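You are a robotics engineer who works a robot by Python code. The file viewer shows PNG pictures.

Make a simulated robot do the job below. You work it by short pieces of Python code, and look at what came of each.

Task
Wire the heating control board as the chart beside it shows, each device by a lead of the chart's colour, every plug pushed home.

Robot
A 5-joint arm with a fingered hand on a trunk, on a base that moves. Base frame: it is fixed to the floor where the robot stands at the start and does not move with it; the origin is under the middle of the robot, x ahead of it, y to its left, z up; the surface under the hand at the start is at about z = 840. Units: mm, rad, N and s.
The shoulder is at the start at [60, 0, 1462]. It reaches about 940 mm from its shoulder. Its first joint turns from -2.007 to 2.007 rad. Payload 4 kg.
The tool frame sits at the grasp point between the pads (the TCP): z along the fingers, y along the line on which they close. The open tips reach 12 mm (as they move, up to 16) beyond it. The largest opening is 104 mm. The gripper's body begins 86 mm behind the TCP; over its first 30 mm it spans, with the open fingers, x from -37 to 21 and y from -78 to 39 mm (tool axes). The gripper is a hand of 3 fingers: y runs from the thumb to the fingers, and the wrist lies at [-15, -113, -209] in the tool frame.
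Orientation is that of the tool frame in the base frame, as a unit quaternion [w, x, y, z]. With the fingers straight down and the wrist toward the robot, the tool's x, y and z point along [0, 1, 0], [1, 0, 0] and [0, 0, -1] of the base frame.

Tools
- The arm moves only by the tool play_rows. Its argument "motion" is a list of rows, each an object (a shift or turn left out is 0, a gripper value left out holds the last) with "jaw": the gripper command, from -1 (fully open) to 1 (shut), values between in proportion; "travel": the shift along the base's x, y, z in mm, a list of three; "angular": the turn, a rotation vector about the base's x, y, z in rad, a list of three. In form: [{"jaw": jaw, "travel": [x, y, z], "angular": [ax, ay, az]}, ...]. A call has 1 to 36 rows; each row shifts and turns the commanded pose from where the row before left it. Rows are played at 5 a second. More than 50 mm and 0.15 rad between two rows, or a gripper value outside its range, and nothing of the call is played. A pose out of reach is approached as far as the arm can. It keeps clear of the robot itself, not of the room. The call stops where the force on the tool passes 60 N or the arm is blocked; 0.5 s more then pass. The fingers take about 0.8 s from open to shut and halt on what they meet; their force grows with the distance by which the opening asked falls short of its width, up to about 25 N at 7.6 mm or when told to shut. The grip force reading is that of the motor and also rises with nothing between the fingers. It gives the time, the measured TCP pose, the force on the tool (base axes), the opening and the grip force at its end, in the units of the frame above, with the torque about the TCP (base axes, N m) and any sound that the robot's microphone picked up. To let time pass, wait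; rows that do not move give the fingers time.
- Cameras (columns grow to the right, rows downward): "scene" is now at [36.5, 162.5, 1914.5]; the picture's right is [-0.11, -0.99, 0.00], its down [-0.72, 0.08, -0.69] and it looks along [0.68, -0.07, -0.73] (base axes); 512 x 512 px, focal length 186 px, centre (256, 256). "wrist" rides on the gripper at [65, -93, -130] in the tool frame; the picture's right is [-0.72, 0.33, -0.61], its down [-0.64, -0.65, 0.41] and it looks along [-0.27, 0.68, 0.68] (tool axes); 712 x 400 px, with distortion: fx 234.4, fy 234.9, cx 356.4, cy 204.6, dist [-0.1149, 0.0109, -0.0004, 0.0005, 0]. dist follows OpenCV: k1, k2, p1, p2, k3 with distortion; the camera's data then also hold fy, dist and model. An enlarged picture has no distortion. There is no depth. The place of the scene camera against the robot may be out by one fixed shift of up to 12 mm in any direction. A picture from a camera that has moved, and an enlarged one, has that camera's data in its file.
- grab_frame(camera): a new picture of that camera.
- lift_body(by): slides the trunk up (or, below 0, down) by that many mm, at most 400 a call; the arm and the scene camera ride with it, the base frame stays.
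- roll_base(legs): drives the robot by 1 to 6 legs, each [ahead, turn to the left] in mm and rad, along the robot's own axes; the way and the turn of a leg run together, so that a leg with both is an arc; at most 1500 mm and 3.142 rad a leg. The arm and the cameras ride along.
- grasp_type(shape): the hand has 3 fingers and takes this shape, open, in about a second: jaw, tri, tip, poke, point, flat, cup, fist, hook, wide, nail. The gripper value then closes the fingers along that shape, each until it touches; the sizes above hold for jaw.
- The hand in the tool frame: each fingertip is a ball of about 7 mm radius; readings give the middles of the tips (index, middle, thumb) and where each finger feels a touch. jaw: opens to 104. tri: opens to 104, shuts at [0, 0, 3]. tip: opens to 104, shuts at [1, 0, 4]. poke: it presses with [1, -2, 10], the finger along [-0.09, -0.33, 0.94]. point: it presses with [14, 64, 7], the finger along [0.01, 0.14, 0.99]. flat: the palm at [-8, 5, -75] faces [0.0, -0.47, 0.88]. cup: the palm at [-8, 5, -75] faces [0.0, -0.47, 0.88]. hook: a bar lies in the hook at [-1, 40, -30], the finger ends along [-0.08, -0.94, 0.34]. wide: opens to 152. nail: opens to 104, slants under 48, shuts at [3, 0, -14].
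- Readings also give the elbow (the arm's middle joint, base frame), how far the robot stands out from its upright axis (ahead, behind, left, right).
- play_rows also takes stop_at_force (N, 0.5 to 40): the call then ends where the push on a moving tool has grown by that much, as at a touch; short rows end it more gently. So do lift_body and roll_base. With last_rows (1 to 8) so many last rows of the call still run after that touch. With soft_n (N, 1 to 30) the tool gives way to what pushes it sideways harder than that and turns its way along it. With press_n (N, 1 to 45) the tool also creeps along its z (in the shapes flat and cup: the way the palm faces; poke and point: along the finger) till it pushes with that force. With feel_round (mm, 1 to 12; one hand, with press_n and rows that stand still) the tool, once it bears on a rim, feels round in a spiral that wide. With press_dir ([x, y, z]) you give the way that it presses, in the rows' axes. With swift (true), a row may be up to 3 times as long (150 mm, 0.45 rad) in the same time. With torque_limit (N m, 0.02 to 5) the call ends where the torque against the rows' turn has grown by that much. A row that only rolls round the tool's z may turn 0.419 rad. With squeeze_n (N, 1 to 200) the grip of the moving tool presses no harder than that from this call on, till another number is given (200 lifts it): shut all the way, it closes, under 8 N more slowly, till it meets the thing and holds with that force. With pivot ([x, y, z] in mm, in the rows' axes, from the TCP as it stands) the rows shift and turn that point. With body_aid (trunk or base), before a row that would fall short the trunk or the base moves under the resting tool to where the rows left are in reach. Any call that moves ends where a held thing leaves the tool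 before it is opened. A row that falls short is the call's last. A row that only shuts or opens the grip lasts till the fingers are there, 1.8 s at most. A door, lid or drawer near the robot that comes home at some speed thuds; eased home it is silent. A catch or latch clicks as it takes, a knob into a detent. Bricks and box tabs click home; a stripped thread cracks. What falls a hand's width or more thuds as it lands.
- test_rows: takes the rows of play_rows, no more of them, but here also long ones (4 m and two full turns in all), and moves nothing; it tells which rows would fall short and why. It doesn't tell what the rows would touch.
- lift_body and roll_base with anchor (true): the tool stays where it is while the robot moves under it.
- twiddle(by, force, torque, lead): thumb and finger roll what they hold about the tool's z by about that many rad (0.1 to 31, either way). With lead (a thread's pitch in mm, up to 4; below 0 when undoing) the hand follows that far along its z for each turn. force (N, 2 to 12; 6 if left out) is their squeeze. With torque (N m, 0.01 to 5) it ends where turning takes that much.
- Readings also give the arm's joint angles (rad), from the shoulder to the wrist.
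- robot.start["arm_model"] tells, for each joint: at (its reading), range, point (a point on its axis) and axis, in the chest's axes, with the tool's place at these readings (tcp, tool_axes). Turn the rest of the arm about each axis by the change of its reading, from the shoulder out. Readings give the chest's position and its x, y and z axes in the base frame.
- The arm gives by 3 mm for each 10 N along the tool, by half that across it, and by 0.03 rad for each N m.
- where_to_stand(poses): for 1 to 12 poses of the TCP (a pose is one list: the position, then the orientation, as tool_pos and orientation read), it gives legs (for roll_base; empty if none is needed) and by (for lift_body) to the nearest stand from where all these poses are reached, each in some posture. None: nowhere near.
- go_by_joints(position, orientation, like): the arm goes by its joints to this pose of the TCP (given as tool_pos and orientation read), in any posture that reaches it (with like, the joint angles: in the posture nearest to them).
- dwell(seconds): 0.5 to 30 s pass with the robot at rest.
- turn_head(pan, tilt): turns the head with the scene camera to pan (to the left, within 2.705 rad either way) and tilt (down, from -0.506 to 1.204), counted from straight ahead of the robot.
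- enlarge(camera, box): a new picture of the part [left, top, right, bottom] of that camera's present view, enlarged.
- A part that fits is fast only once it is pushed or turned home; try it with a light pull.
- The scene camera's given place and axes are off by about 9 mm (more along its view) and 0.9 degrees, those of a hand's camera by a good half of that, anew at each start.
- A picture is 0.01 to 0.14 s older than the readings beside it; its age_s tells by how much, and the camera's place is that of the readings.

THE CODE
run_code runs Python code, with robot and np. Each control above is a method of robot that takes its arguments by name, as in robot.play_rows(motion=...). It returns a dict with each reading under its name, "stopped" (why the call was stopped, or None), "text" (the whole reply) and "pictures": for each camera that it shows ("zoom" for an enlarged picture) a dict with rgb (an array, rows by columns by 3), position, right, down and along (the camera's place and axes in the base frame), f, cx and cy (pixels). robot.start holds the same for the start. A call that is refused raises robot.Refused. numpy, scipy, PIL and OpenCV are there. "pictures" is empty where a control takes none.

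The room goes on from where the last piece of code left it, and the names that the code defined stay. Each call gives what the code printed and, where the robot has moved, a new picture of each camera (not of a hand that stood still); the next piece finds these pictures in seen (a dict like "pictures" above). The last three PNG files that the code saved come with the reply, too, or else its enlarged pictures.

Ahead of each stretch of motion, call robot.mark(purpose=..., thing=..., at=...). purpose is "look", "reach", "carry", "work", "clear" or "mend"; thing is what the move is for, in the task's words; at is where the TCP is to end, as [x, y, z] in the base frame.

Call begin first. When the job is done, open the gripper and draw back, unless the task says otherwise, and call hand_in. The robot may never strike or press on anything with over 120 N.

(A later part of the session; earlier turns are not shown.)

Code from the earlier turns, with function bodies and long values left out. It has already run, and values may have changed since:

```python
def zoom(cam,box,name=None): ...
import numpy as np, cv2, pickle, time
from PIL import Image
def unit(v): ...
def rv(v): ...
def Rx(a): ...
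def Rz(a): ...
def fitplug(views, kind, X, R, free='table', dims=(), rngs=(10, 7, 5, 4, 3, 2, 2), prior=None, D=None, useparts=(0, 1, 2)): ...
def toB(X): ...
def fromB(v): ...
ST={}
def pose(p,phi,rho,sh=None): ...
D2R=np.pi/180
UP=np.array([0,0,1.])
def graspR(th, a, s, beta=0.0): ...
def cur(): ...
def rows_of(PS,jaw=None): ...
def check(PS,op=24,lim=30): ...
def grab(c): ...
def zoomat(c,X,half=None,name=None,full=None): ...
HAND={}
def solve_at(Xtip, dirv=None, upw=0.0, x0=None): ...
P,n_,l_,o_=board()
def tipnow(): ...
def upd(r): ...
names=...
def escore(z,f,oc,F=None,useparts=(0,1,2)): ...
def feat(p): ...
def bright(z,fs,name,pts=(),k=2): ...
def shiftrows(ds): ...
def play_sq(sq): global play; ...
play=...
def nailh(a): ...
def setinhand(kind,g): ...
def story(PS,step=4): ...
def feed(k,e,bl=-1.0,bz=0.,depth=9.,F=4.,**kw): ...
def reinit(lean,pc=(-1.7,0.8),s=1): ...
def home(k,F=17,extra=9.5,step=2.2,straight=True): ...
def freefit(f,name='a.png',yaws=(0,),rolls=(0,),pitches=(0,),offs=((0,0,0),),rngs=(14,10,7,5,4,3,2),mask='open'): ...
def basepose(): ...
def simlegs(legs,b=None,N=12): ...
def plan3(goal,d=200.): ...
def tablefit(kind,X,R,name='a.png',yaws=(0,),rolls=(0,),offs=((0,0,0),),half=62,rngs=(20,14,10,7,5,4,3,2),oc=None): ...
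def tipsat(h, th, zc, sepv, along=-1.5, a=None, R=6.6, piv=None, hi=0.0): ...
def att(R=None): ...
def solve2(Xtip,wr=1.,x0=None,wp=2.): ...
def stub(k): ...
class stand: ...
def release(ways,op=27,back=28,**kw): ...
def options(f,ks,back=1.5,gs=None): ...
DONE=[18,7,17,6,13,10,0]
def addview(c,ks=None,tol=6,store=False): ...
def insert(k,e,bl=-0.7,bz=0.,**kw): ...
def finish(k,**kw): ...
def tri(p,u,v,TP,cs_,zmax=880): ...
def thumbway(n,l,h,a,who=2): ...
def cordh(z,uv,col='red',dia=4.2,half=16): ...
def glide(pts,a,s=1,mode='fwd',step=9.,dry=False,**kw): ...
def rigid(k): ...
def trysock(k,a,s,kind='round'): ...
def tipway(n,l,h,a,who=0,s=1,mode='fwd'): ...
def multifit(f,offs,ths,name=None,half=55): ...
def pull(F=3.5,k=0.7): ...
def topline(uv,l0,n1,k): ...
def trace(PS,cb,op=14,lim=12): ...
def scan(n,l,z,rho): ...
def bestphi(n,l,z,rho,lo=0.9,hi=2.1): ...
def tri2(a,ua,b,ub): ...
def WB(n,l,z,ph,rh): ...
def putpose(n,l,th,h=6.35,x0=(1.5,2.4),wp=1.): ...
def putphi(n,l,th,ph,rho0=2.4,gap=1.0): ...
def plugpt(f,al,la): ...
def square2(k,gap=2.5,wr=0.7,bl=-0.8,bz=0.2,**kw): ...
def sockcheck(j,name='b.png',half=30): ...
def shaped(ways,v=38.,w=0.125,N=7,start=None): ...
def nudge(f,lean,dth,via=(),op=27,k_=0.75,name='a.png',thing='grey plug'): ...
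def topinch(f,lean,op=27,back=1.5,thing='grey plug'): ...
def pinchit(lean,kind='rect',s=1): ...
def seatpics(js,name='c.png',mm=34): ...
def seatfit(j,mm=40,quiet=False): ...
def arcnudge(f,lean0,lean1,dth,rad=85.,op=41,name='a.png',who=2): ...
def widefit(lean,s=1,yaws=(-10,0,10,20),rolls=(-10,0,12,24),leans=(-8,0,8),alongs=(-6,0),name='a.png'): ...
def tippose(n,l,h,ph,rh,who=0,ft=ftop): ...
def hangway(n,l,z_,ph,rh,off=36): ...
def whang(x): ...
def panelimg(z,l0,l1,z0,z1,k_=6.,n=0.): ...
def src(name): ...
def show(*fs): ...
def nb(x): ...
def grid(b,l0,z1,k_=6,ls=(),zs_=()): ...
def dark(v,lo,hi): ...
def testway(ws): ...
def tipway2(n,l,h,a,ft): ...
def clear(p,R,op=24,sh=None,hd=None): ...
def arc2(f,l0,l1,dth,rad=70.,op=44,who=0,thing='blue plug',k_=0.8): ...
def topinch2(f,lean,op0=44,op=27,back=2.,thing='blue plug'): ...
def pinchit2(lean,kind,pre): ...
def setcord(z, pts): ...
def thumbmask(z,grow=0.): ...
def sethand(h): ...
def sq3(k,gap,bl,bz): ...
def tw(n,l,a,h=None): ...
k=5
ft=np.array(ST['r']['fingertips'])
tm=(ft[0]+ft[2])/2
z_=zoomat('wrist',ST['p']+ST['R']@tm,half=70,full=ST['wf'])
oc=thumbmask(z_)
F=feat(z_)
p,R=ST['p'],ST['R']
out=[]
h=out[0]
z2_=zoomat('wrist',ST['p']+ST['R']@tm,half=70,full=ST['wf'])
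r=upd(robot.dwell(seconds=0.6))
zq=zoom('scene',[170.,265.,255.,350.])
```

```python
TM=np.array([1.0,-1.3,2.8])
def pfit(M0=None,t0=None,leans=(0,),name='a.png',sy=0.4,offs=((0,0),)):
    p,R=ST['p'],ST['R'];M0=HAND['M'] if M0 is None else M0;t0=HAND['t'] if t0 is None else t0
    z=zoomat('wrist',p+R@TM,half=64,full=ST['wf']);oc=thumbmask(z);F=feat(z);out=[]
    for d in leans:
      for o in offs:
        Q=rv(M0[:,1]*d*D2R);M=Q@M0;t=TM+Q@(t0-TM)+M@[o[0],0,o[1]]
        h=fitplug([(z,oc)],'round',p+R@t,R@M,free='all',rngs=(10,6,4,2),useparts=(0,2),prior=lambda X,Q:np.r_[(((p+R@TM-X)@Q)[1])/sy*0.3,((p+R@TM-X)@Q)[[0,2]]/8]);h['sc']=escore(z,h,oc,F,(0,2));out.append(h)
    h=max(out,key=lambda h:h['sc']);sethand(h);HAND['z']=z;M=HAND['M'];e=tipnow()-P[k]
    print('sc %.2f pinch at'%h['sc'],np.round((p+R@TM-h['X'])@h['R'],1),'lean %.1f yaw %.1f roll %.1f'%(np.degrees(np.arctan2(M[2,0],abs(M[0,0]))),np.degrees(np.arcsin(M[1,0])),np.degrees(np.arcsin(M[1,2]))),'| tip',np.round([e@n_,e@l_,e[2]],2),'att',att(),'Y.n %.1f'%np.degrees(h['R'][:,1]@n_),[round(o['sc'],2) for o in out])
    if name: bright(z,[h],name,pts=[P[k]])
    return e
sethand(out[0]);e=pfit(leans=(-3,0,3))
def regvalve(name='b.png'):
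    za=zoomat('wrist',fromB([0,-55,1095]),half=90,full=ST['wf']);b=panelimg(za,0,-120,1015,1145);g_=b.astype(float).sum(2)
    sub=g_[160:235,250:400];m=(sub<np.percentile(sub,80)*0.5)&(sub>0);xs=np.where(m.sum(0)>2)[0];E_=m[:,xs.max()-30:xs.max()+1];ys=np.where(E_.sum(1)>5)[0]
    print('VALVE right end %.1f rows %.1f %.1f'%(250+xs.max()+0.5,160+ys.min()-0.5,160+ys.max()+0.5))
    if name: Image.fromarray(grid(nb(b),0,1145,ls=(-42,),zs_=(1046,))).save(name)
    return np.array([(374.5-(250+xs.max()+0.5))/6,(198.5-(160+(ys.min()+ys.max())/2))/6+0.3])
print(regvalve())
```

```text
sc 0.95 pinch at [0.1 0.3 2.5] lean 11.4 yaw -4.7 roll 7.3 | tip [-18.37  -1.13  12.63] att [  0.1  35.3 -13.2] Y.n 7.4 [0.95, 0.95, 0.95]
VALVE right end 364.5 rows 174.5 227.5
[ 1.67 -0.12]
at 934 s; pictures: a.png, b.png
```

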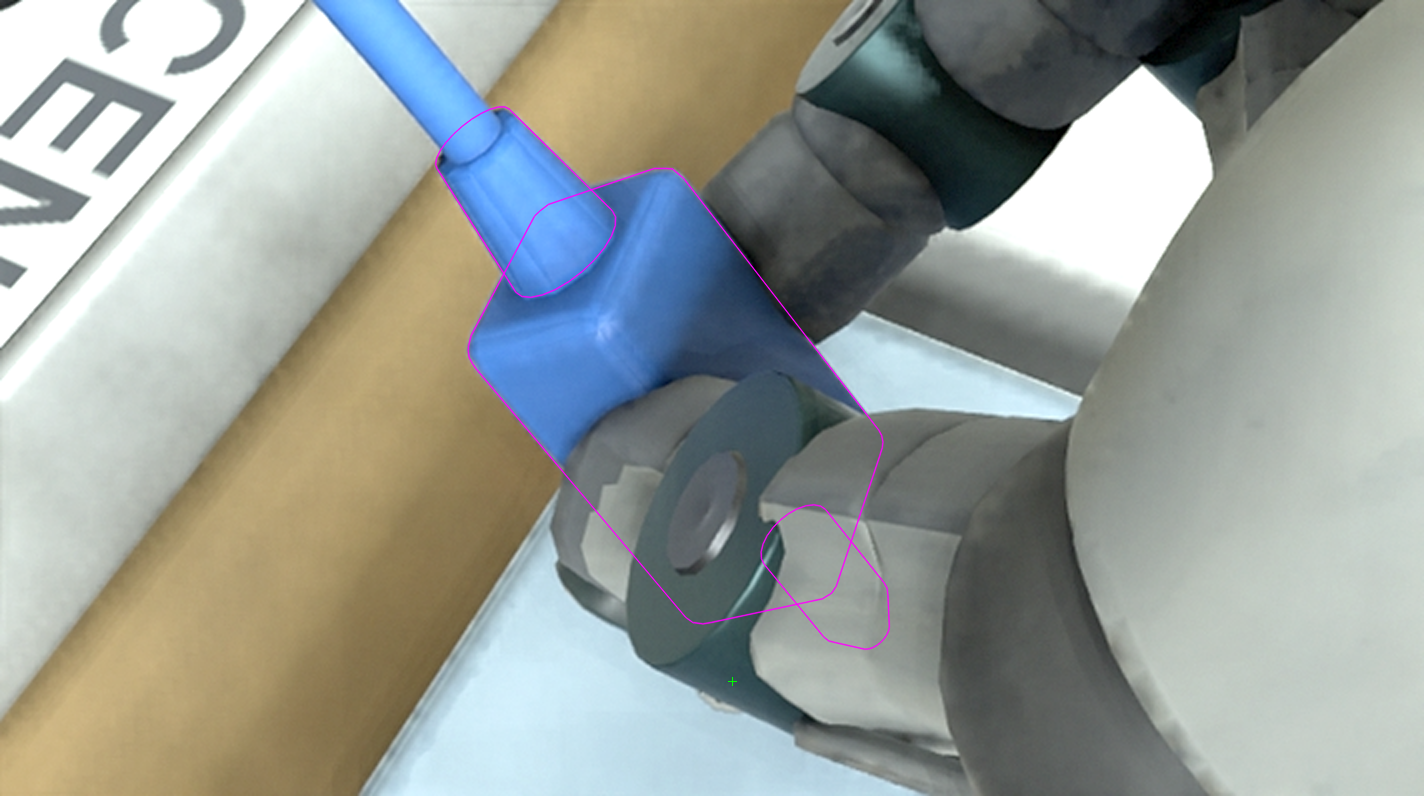

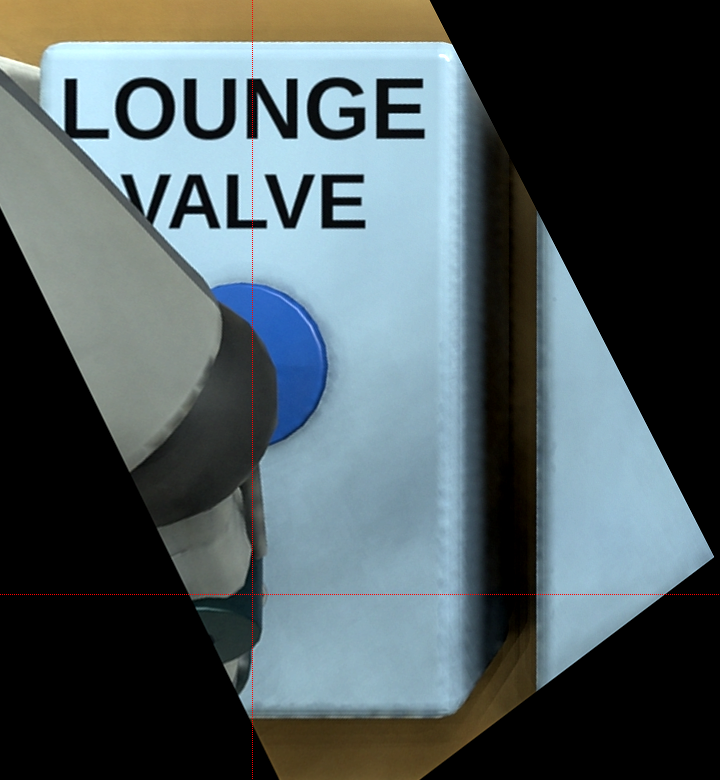

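```python
_rv0=regvalve
def regvalve(name='b.png'):
    o=_rv0(name)-np.array([0.33,0.18]);print('offset',np.round(o,2));return o
def tipto(e,tgt,N=4,**kw):
    d=n_*(tgt[0]-e@n_)+l_*(tgt[1]-e@l_)+UP*(tgt[2]-e[2]);return d
d=tipto(e,(-2.5,1.0,-0.8));dn=n_*(d@n_);dl=d-dn
robot.mark(purpose='mend',thing='blue plug: pin to the mouth of the lounge valve socket',at=[float(v) for v in ST['p']+d])
play(shiftrows([dl*0.3+dn*0.15,dl*0.7+dn*0.45,dl*0.95+dn*0.8,d])+[{}]);ST['wf']=grab('wrist')
off=regvalve();e=pfit(leans=(-5,0,5))
```

```text
t 934.6 stop: None B [ -23.9  -38.6 1034.8] F [-0.1, -0.4, 0.1] w 10.7 gf 11.4 ['touch: [[0.8, 7.1, 2.8], -, [-0.3, -7.8, 2.2]]']
VALVE right end 369.5 rows 173.5 226.5
offset [ 0.5  -0.13]
sc 0.96 pinch at [0.1 0.1 2.6] lean 11.5 yaw -4.8 roll 7.9 | tip [-1.42  0.33 -1.38] att [ -0.9  35.2 -13.8] Y.n 8.9 [0.96, 0.96, 0.96]
at 935 s; pictures: scene, wrist, b.png, a.png
```

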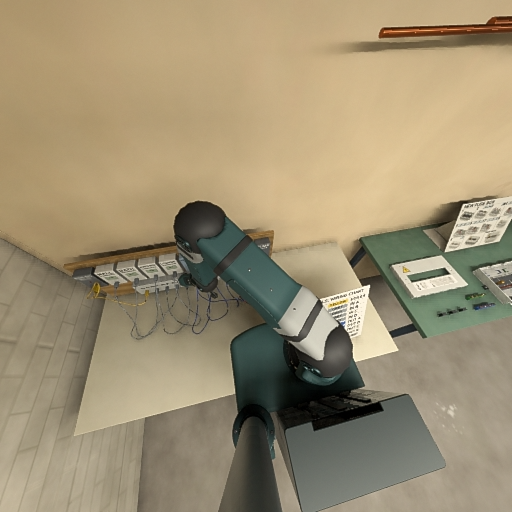

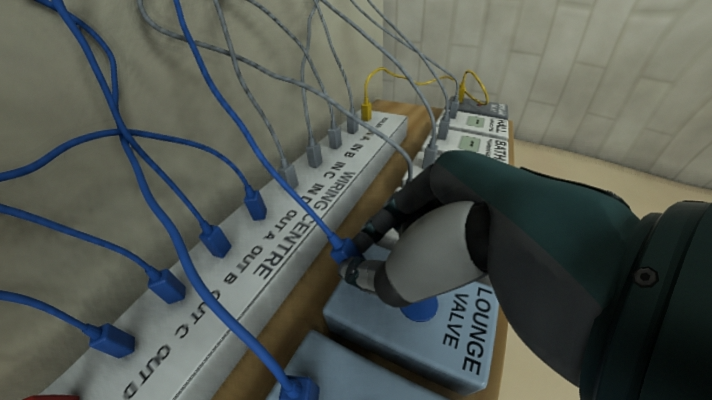

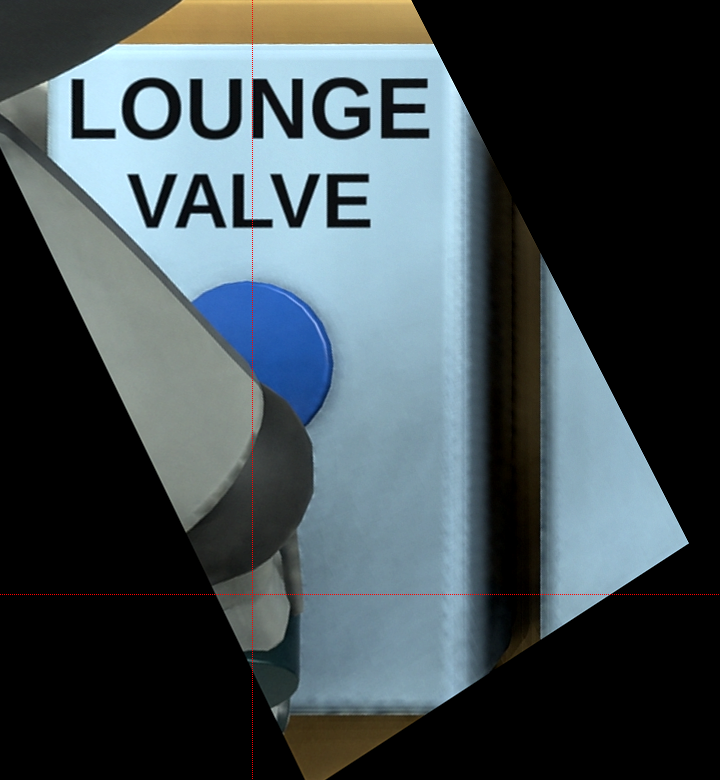

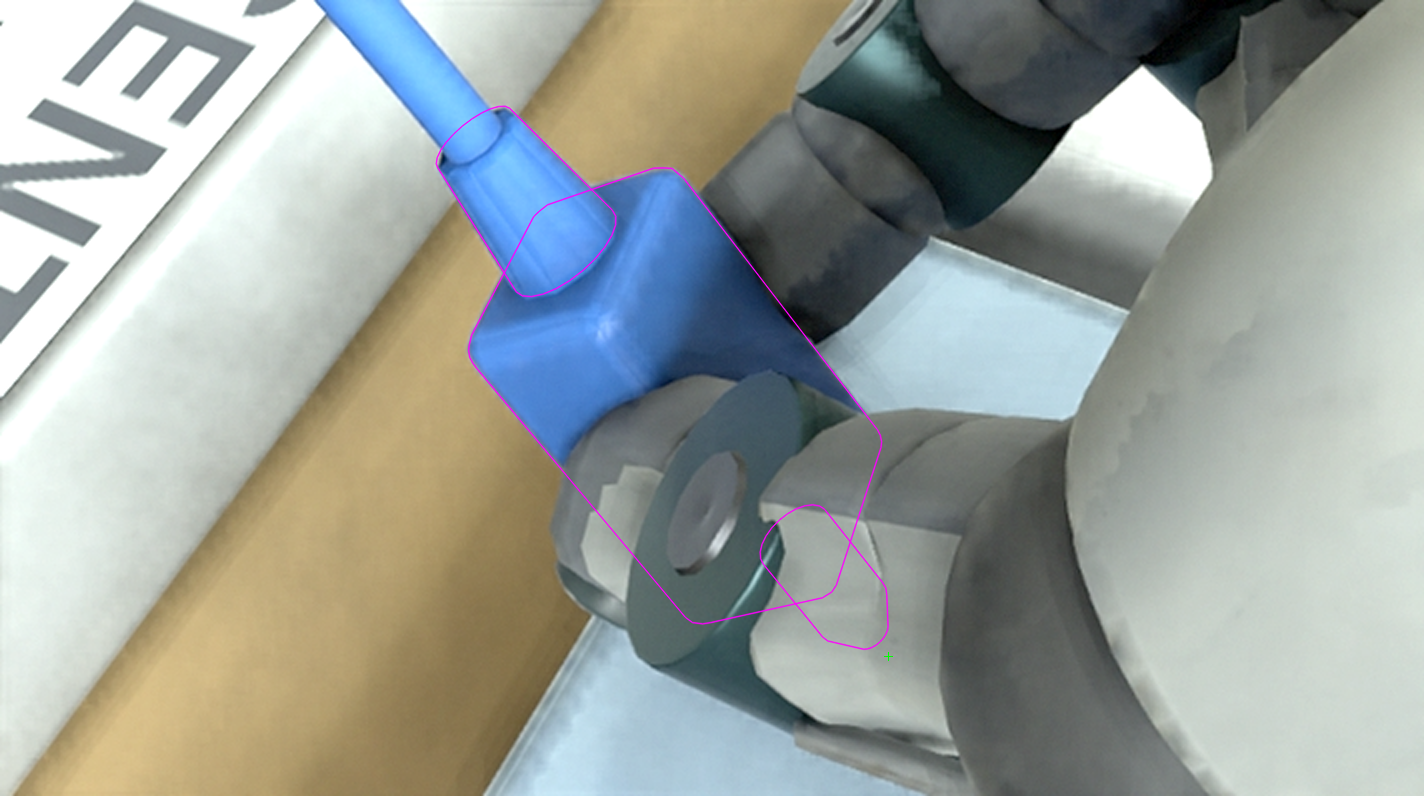

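```python
d=tipto(e,(4.2,0.3,2.6))
robot.mark(purpose='work',thing='blue plug: pin into the mouth of the lounge valve socket',at=[float(v) for v in ST['p']+d])
play(shiftrows([d*0.3+UP*0.4,d*0.55+UP*0.3,d*0.8,d]),stop_at_force=2.5);ST['wf']=grab('wrist')
off=regvalve(None);e=pfit(leans=(-5,0,5))
```

```text
t 935.9 stop: stopped in row 4: the force on the tool changed by as much as was asked; the commanded pose now lies on the row's line, as far along as the tool got B [ -21.3  -40.  1036.7] F [-1.1, 0.3, -0.7] w 10.3 gf 17.7 ['touch: [[6.7, 4.6, 2.9], -, [-2.6, -5.7, 1.3]]']
VALVE right end 370.5 rows 174.5 227.5
offset [ 0.34 -0.3 ]
sc 0.87 pinch at [ 0.1 -1.8  3.5] lean 12.1 yaw -6.0 roll 2.1 | tip [ 1.84  1.18 -0.89] att [-2.1 34.7 -7.2] Y.n 6.7 [0.52, 0.86, 0.87]
at 937 s; pictures: scene, wrist, a.png
```

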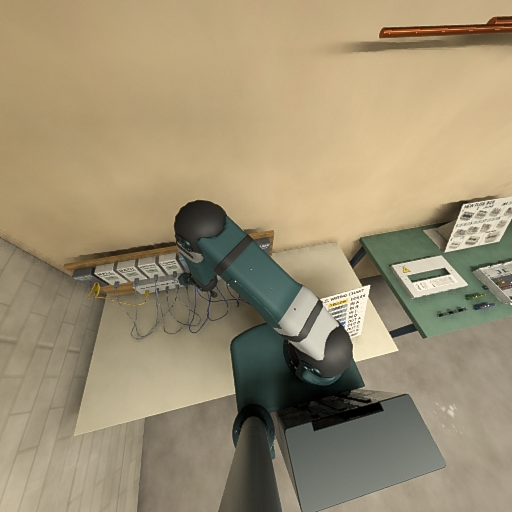

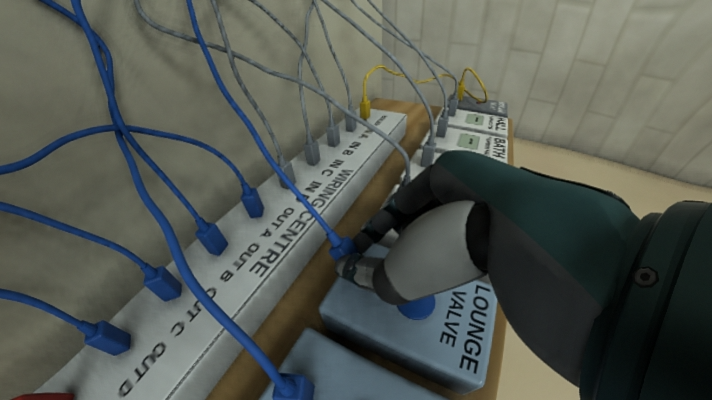

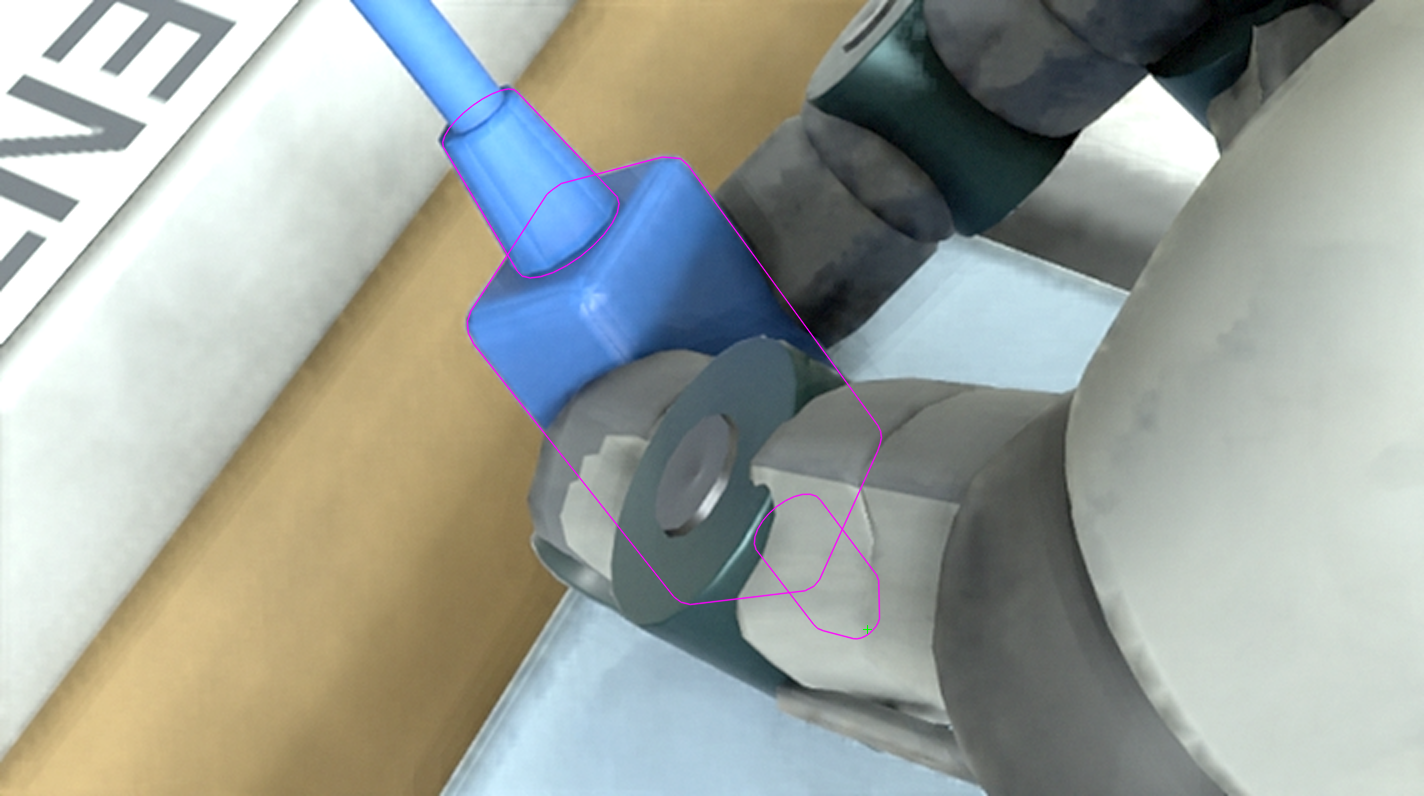

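```python
print(ST['r']['fingertips'])
def arcpts(el0,el1,N,fw,L=24.5,dz=0.,dl=0.):
    return [n_*(-L*(np.cos(a*D2R)-np.cos(el0*D2R))+fw*min(1,(i+1)/2))+UP*(L*(np.sin(el0*D2R)-np.sin(a*D2R))+dz*(i+1)/N)+l_*dl*(i+1)/N for i,a in enumerate(np.linspace(el0,el1,N+1)[1:])]
S_=arcpts(27,10,4,1.8,dz=1.5)
robot.mark(purpose='work',thing='blue plug: level it with its pin in the lounge valve socket',at=[float(v) for v in ST['p']+S_[-1]])
play(shiftrows(S_)+[{}]);ST['wf']=grab('wrist');print(ST['r']['fingertips'])
off=regvalve(None);e=pfit(leans=(0,8,16,-8,-16))
```

```text
[[10.4, 6.9, 3.4], [-9.1, -1.5, -58.1], [-3.4, -6.7, 1.3]]
t 938.1 stop: None B [ -22.3  -38.2 1045.2] F [-3.5, 1.5, -2.5] w 10.2 gf 24.8 ['touch: [[2.0, 6.8, 2.8], -, [3.1, -8.6, 1.6]]']
[[1.0, 11.2, 2.9], [-8.2, -2.4, -58.7], [3.1, -9.8, 2.0]]
VALVE right end 379.5 rows 179.5 232.5
offset [-1.16 -1.13]
sc 0.81 pinch at [1.1 0.1 3.6] lean 25.5 yaw -10.9 roll 2.2 | tip [ 2.08 -2.36  1.41] att [-8.8 21.7 -6.1] Y.n 11.6 [0.79, 0.81, 0.81, 0.31, 0.26]
at 938 s; pictures: scene, wrist, a.png
```

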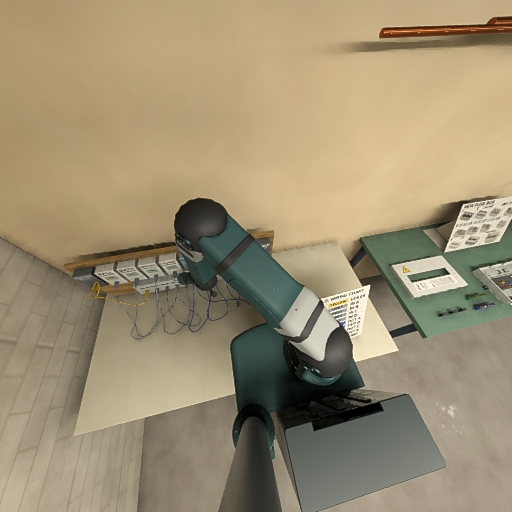

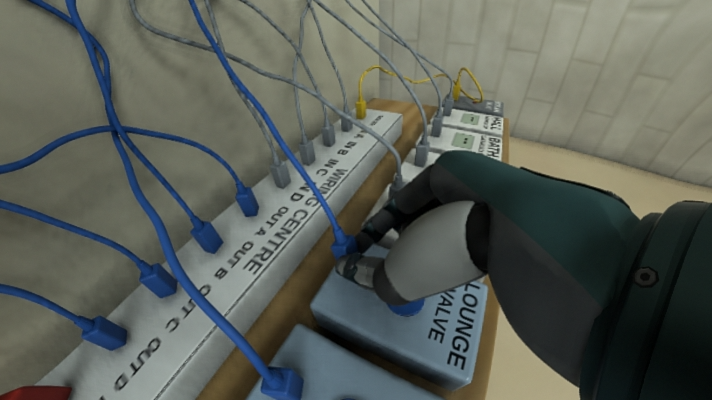

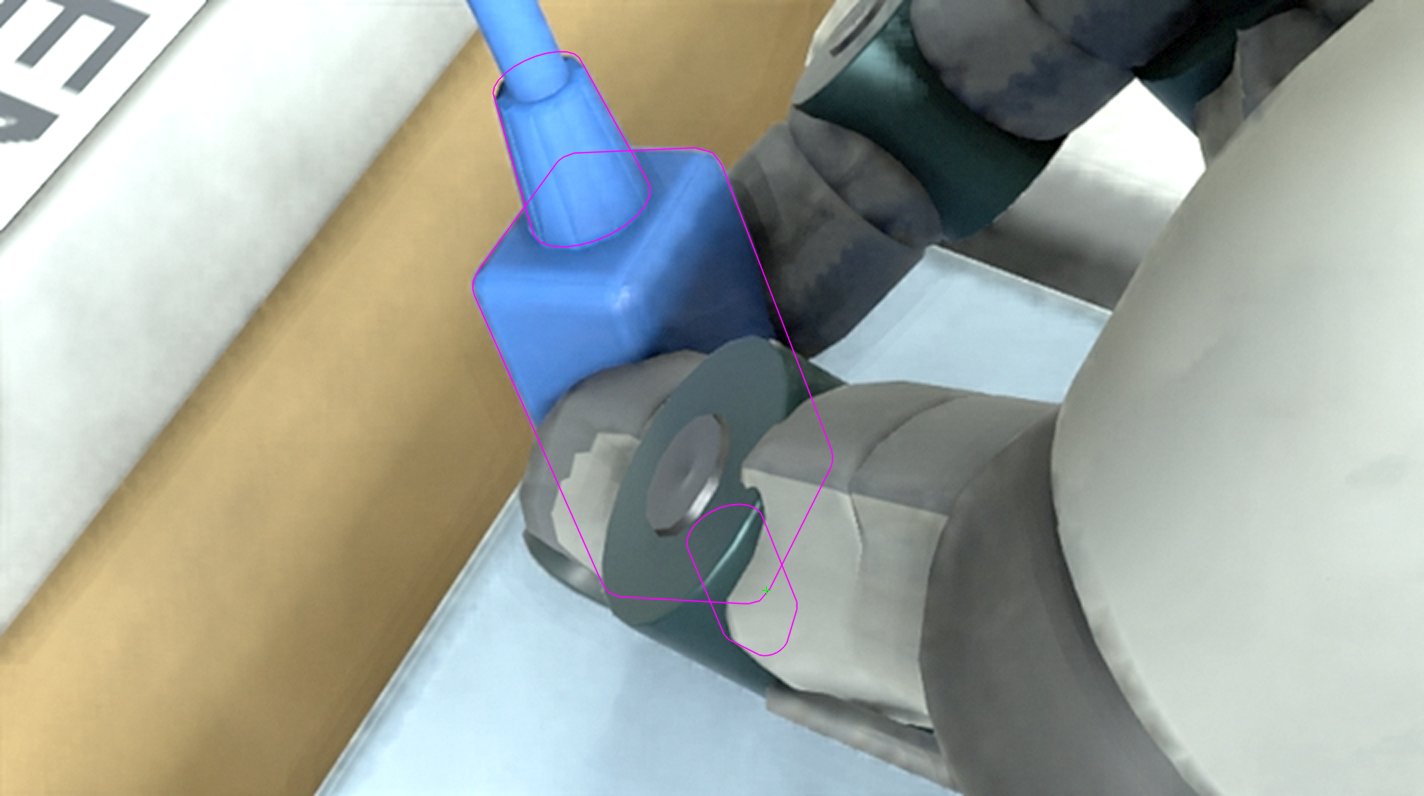

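```python
S_=arcpts(13.5,-7,4,1.2,L=23,dz=-0.6,dl=-2.6)
robot.mark(purpose='work',thing='blue plug: level it with its pin in the lounge valve socket',at=[float(v) for v in ST['p']+S_[-1]])
play(shiftrows(S_)+[{}]);ST['wf']=grab('wrist');print(ST['r']['fingertips'])
off=regvalve(None);e=pfit(leans=(0,8,16,22,-8,-16))
```

```text
t 939.5 stop: None B [ -23.7  -39.7 1051.4] F [-1.3, 4.5, -5.1] w 9.6 gf 25.2 ['touch: [[0.6, 6.8, 2.9], -, [1.8, -7.7, 2.2]]']
[[1.0, 11.2, 2.9], [-8.2, -2.4, -58.7], [3.1, -9.8, 2.0]]
VALVE right end 371.5 rows 171.5 225.5
offset [0.17 0.12]
sc 0.82 pinch at [3.1 0.3 3.3] lean 40.5 yaw -5.1 roll -0.7 | tip [-1.01 -2.07  2.27] att [-5.2  6.2 -6.2] Y.n 5.8 [0.43, 0.82, 0.82, 0.74, 0.41, 0.29]
at 940 s; pictures: scene, wrist, a.png
```

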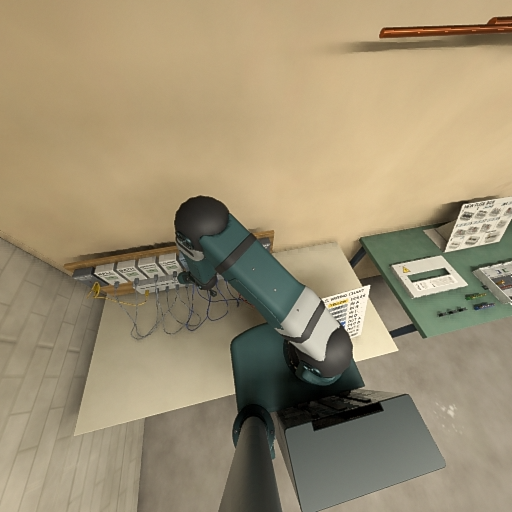

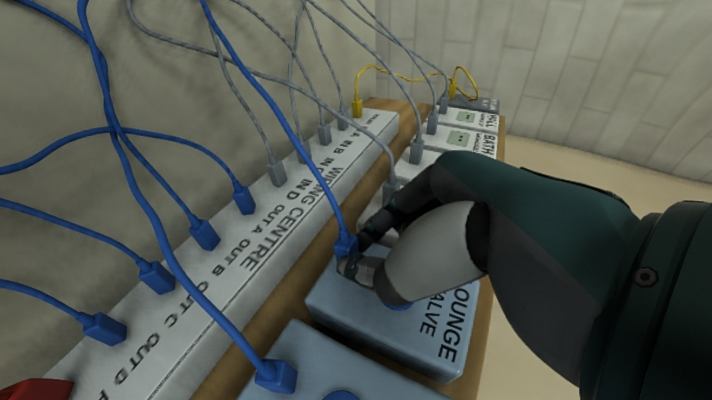

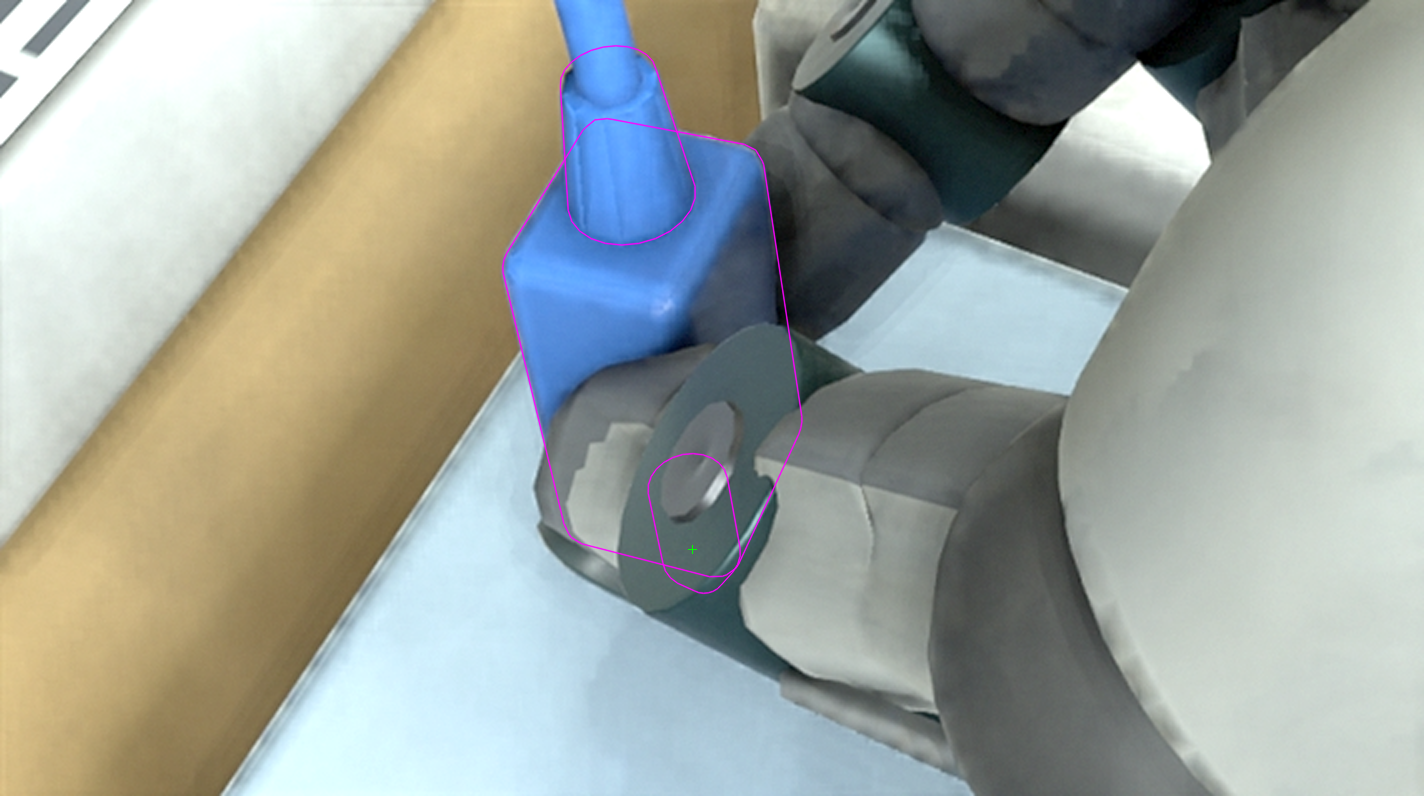

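```python
def reorient(dtip,yw=0.,pt=0.,N=4):
    c=cur();R0_=pose(c[:3],c[3],c[4]);t0=c[:3]+R0_@HAND['tip'];t1=t0+dtip;dv=unit(n_+l_*np.tan(yw*D2R)+UP*np.tan(pt*D2R));dR=R0_@ST['R'].T
    x,R=solve_at(t1,dirv=dv,x0=c);PS=[]
    for t in np.linspace(0,1,N+1):
        a=c+(x-c)*t;p=a[:3]
        for _ in range(3): Ri=pose(p,a[3],a[4]);p=t0+(t1-t0)*t-Ri@HAND['tip']
        PS.append((p,Ri))
    print(np.round(x[3:]-c[3:],3),att(R0_),att(R),np.round(toB(x[:3])-toB(c[:3]),1));check(PS,14,20);return PS
PS=reorient(n_*1.2+l_*1.2-UP*1.4,0.5,-0.5)
robot.mark(purpose='work',thing='blue plug: square it in the lounge valve socket',at=[float(v) for v in PS[-1][0]])
play(rows_of(PS)+[{},{}]);ST['wf']=grab('wrist');print(ST['r']['fingertips'])
off=regvalve(None);e=pfit(leans=(0,5,-5),sy=1.0)
```

```text
[ 0.24 -0.12] [-5.3  6.3 -6.1] [  0.5  -0.5 -19.3] [1.4 0.2 0.5]
rows 4 | dev 10 tip@4
t 940.8 stop: None B [ -21.6  -40.8 1053.3] F [-3.6, 1.3, -4.2] w 8.8 gf 24.7 ['mean force: [-3.6, 1.54, -4.65]', 'touch: [[1.0, 7.3, 2.0], -, [2.1, -8.2, 1.4]]']
[[1.0, 11.2, 2.9], [-8.2, -2.4, -58.7], [2.0, -8.2, 2.4]]
VALVE right end 375.5 rows 170.5 223.5
offset [-0.5   0.37]
sc 0.84 pinch at [1.1 0.8 3.2] lean 38.9 yaw -2.9 roll 3.6 | tip [ 2.76 -1.84  2.64] att [  3.1   0.4 -23.4] Y.n -2.7 [0.84, 0.79, 0.73]
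at 941 s; pictures: scene, wrist, a.png
```

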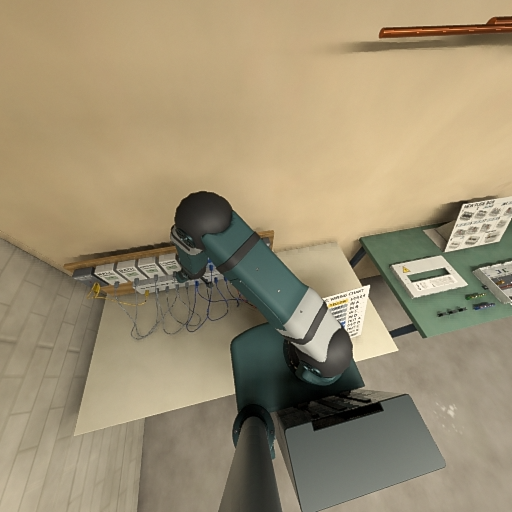

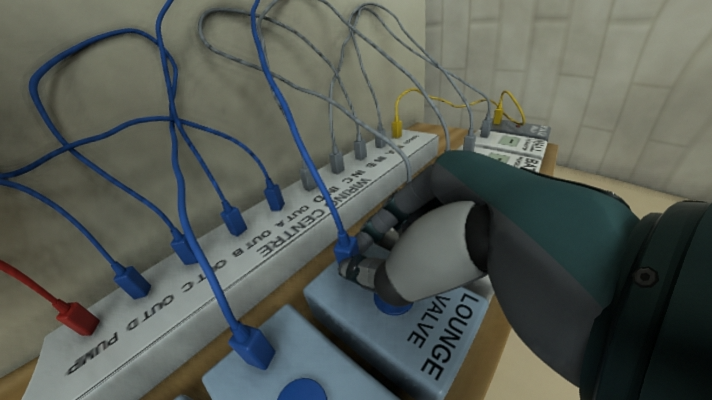

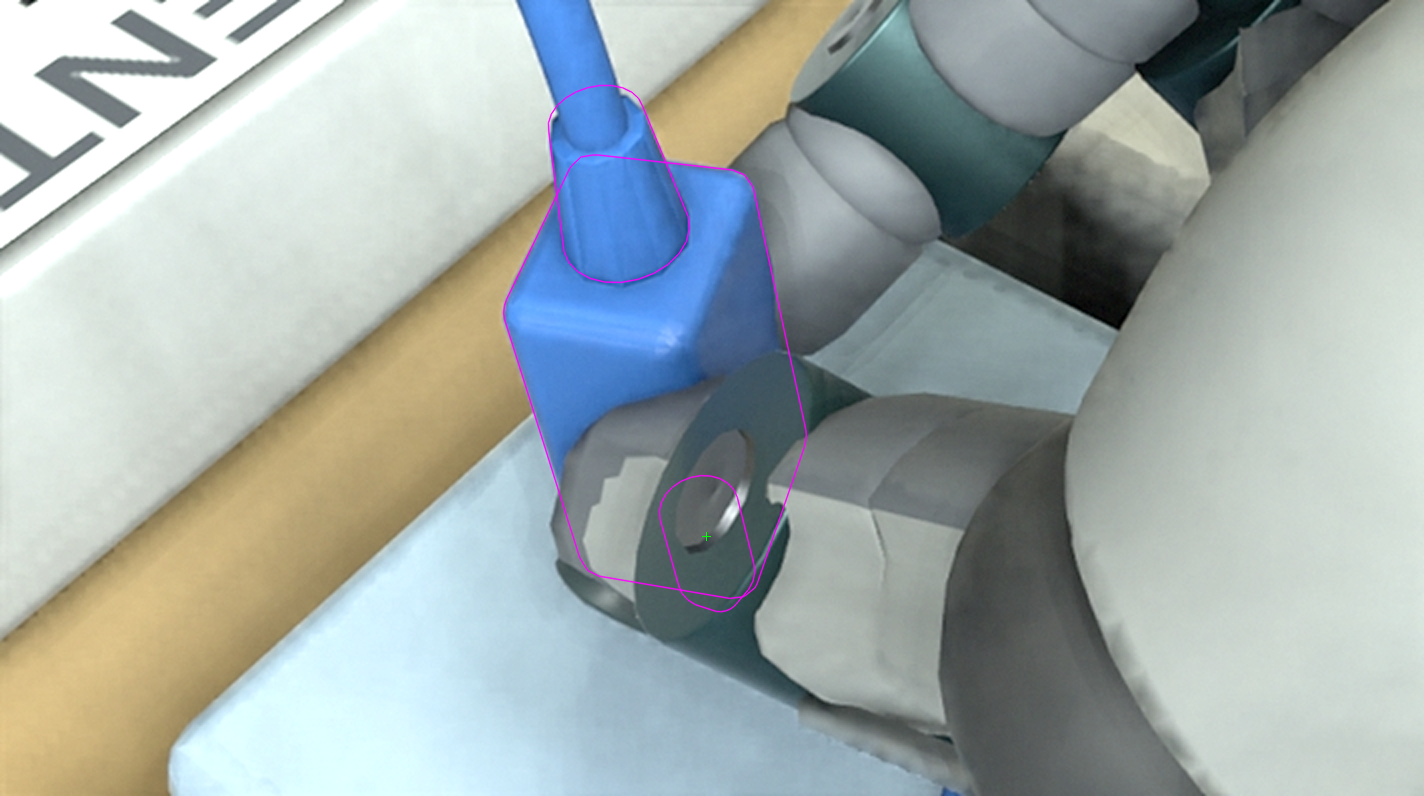

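```python
lat=l_*1.0-UP*1.5
robot.mark(purpose='work',thing='push the plug home in '+names[k],at=[float(x) for x in P[k]-n_*14])
r=play(shiftrows([lat*0.7+n_*0.3,lat+n_*1.5]+[lat+n_*d for d in np.arange(3.5,13.6,2.0)]),stop_at_force=13,squeeze_n=200)
ST['wf']=grab('wrist');print(r['fingertips']);off=regvalve(None);e=pfit(leans=(0,5,-5),sy=1.0,offs=((0,0),(-3,0)))
```

```text
t 943.9 stop: stopped in row 8: the force on the tool changed by as much as was asked; the commanded pose now lies on the row's line, as far along as the tool got B [ -13.4  -39.5 1051.6] F [-8.1, 3.3, -2.6] w 9.4 gf 25.3 ['touch: [[0.9, 6.9, 2.8], -, [1.6, -8.0, 2.4]]', 'heard: snap']
[[1.0, 11.2, 2.9], [-8.2, -2.4, -58.7], [2.0, -8.2, 2.4]]
VALVE right end 365.5 rows 176.5 229.5
offset [ 1.17 -0.63]
sc 0.85 pinch at [ 2.3 -0.6  3. ] lean 37.7 yaw -5.2 roll 1.9 | tip [9.22 0.23 1.28] att [  0.6   2.  -21.6] Y.n 0.1 [0.84, 0.85, 0.84, 0.84, 0.75, 0.65]
at 944 s; pictures: scene, wrist, a.png
```

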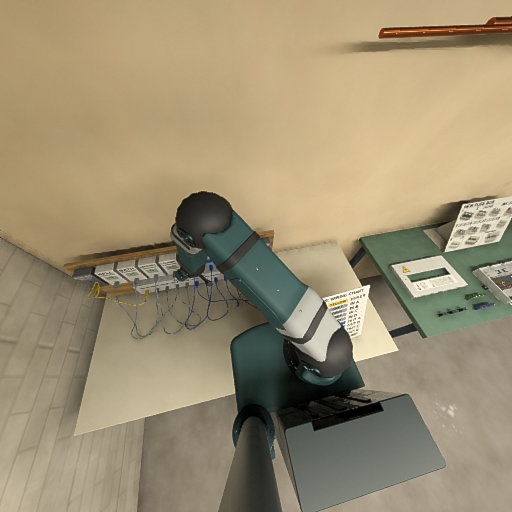

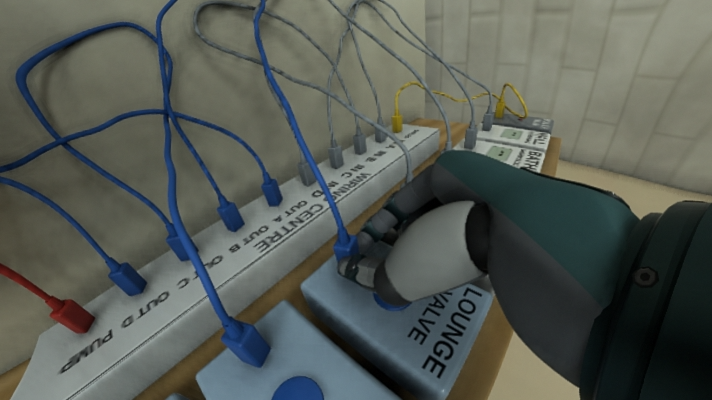

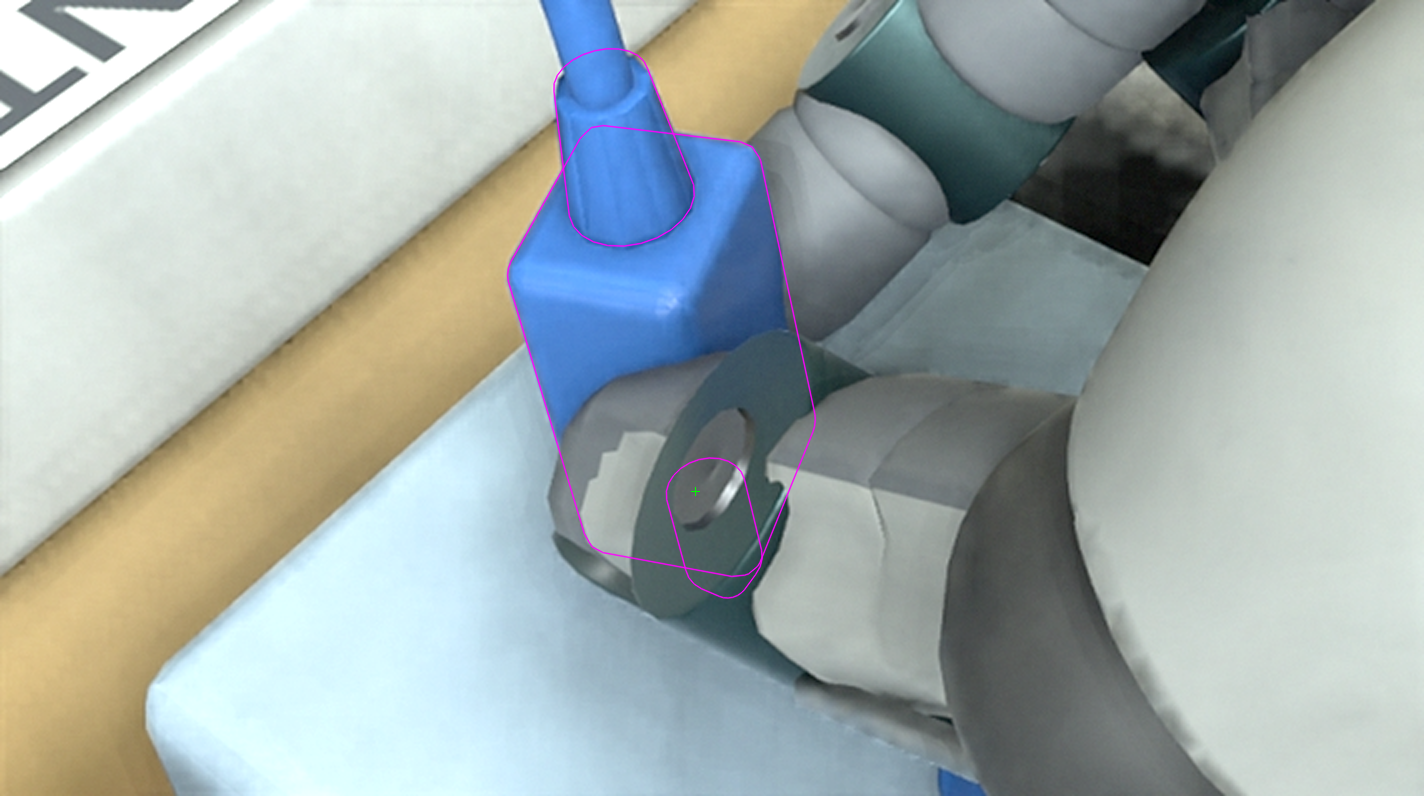

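```python
robot.mark(purpose='work',thing='check the plug in %s with a light pull'%names[k],at=[float(x) for x in ST['p']-n_*6])
r=pull(F=3.0,k=0.62);ST['wf']=grab('wrist');e=pfit(leans=(0,5,-5),sy=1.0,offs=((0,0),(3,0)))
```

```text
t 944.9 stop: None B [ -15.5  -40.  1051.9] F [3.5, 2.2, -4.5] w 9.0 gf 24.7 ['mean force: [3.61, 2.23, -3.47]', 'touch: [[0.6, 7.0, 2.7], -, [-0.2, -8.1, 2.0]]']
sc 0.85 pinch at [0.1 0.3 2.8] lean 37.3 yaw -3.5 roll 4.4 | tip [ 9.61 -0.84  2.08] att [  2.7   2.2 -24. ] Y.n -1.6 [0.78, 0.85, 0.7, 0.85, 0.7, 0.85]
at 945 s; pictures: scene, wrist, a.png
```

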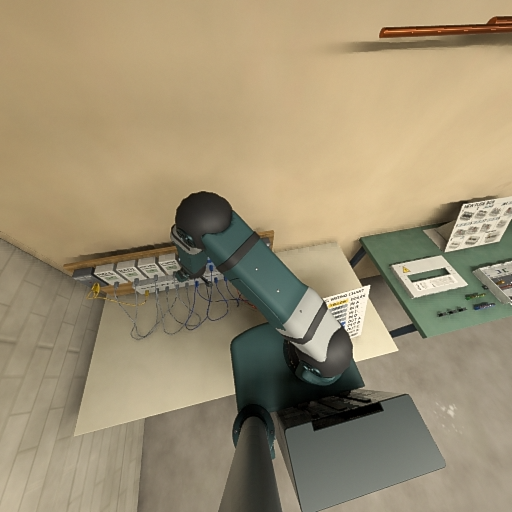

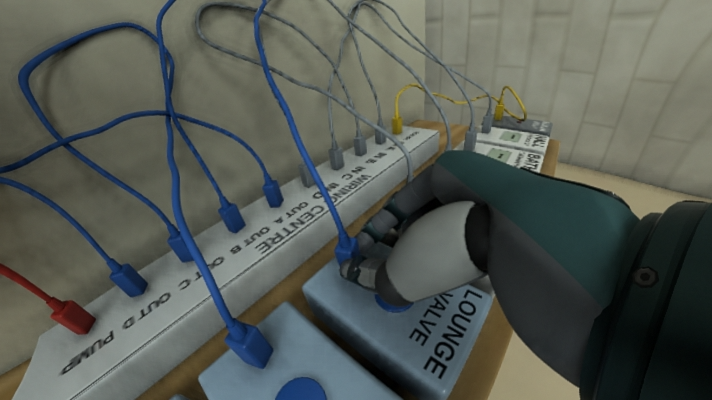

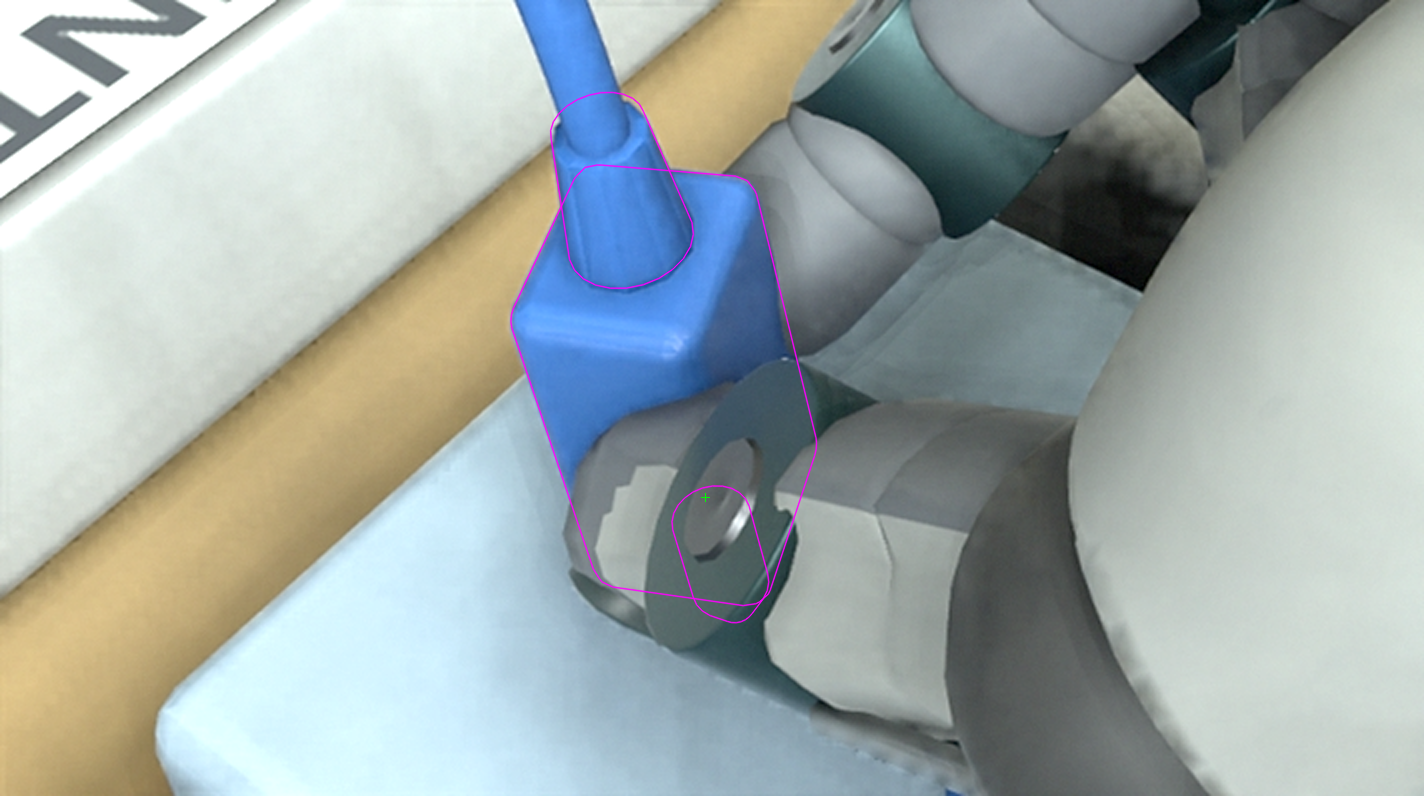

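```python
DONE.append(5);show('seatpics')
c=cur();print(c[3:])
W=[WB(-70,-42,1118,c[3],c[4])]
robot.mark(purpose='clear',thing='let go of the plug in the lounge valve',at=[float(x) for x in W[-1][:3]])
release(W,op=27,back=28,v=26)
ST['wf']=grab('wrist');print(sorted(DONE))
```

```text
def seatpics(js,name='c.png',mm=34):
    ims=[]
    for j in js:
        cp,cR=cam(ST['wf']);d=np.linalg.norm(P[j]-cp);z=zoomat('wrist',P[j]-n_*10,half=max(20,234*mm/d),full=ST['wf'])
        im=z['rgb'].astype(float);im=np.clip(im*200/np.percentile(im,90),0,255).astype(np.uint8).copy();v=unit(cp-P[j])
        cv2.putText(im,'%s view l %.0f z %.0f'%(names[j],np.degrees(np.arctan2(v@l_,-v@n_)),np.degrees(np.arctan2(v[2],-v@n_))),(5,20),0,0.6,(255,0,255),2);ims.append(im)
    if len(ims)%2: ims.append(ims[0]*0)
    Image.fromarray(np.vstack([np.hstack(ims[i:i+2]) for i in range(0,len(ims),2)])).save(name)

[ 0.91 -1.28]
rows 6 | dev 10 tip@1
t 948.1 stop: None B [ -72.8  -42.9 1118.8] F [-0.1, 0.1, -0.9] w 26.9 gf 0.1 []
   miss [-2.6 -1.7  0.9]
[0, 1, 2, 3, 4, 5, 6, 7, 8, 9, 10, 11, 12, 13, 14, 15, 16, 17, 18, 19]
at 948 s; pictures: scene, wrist
```

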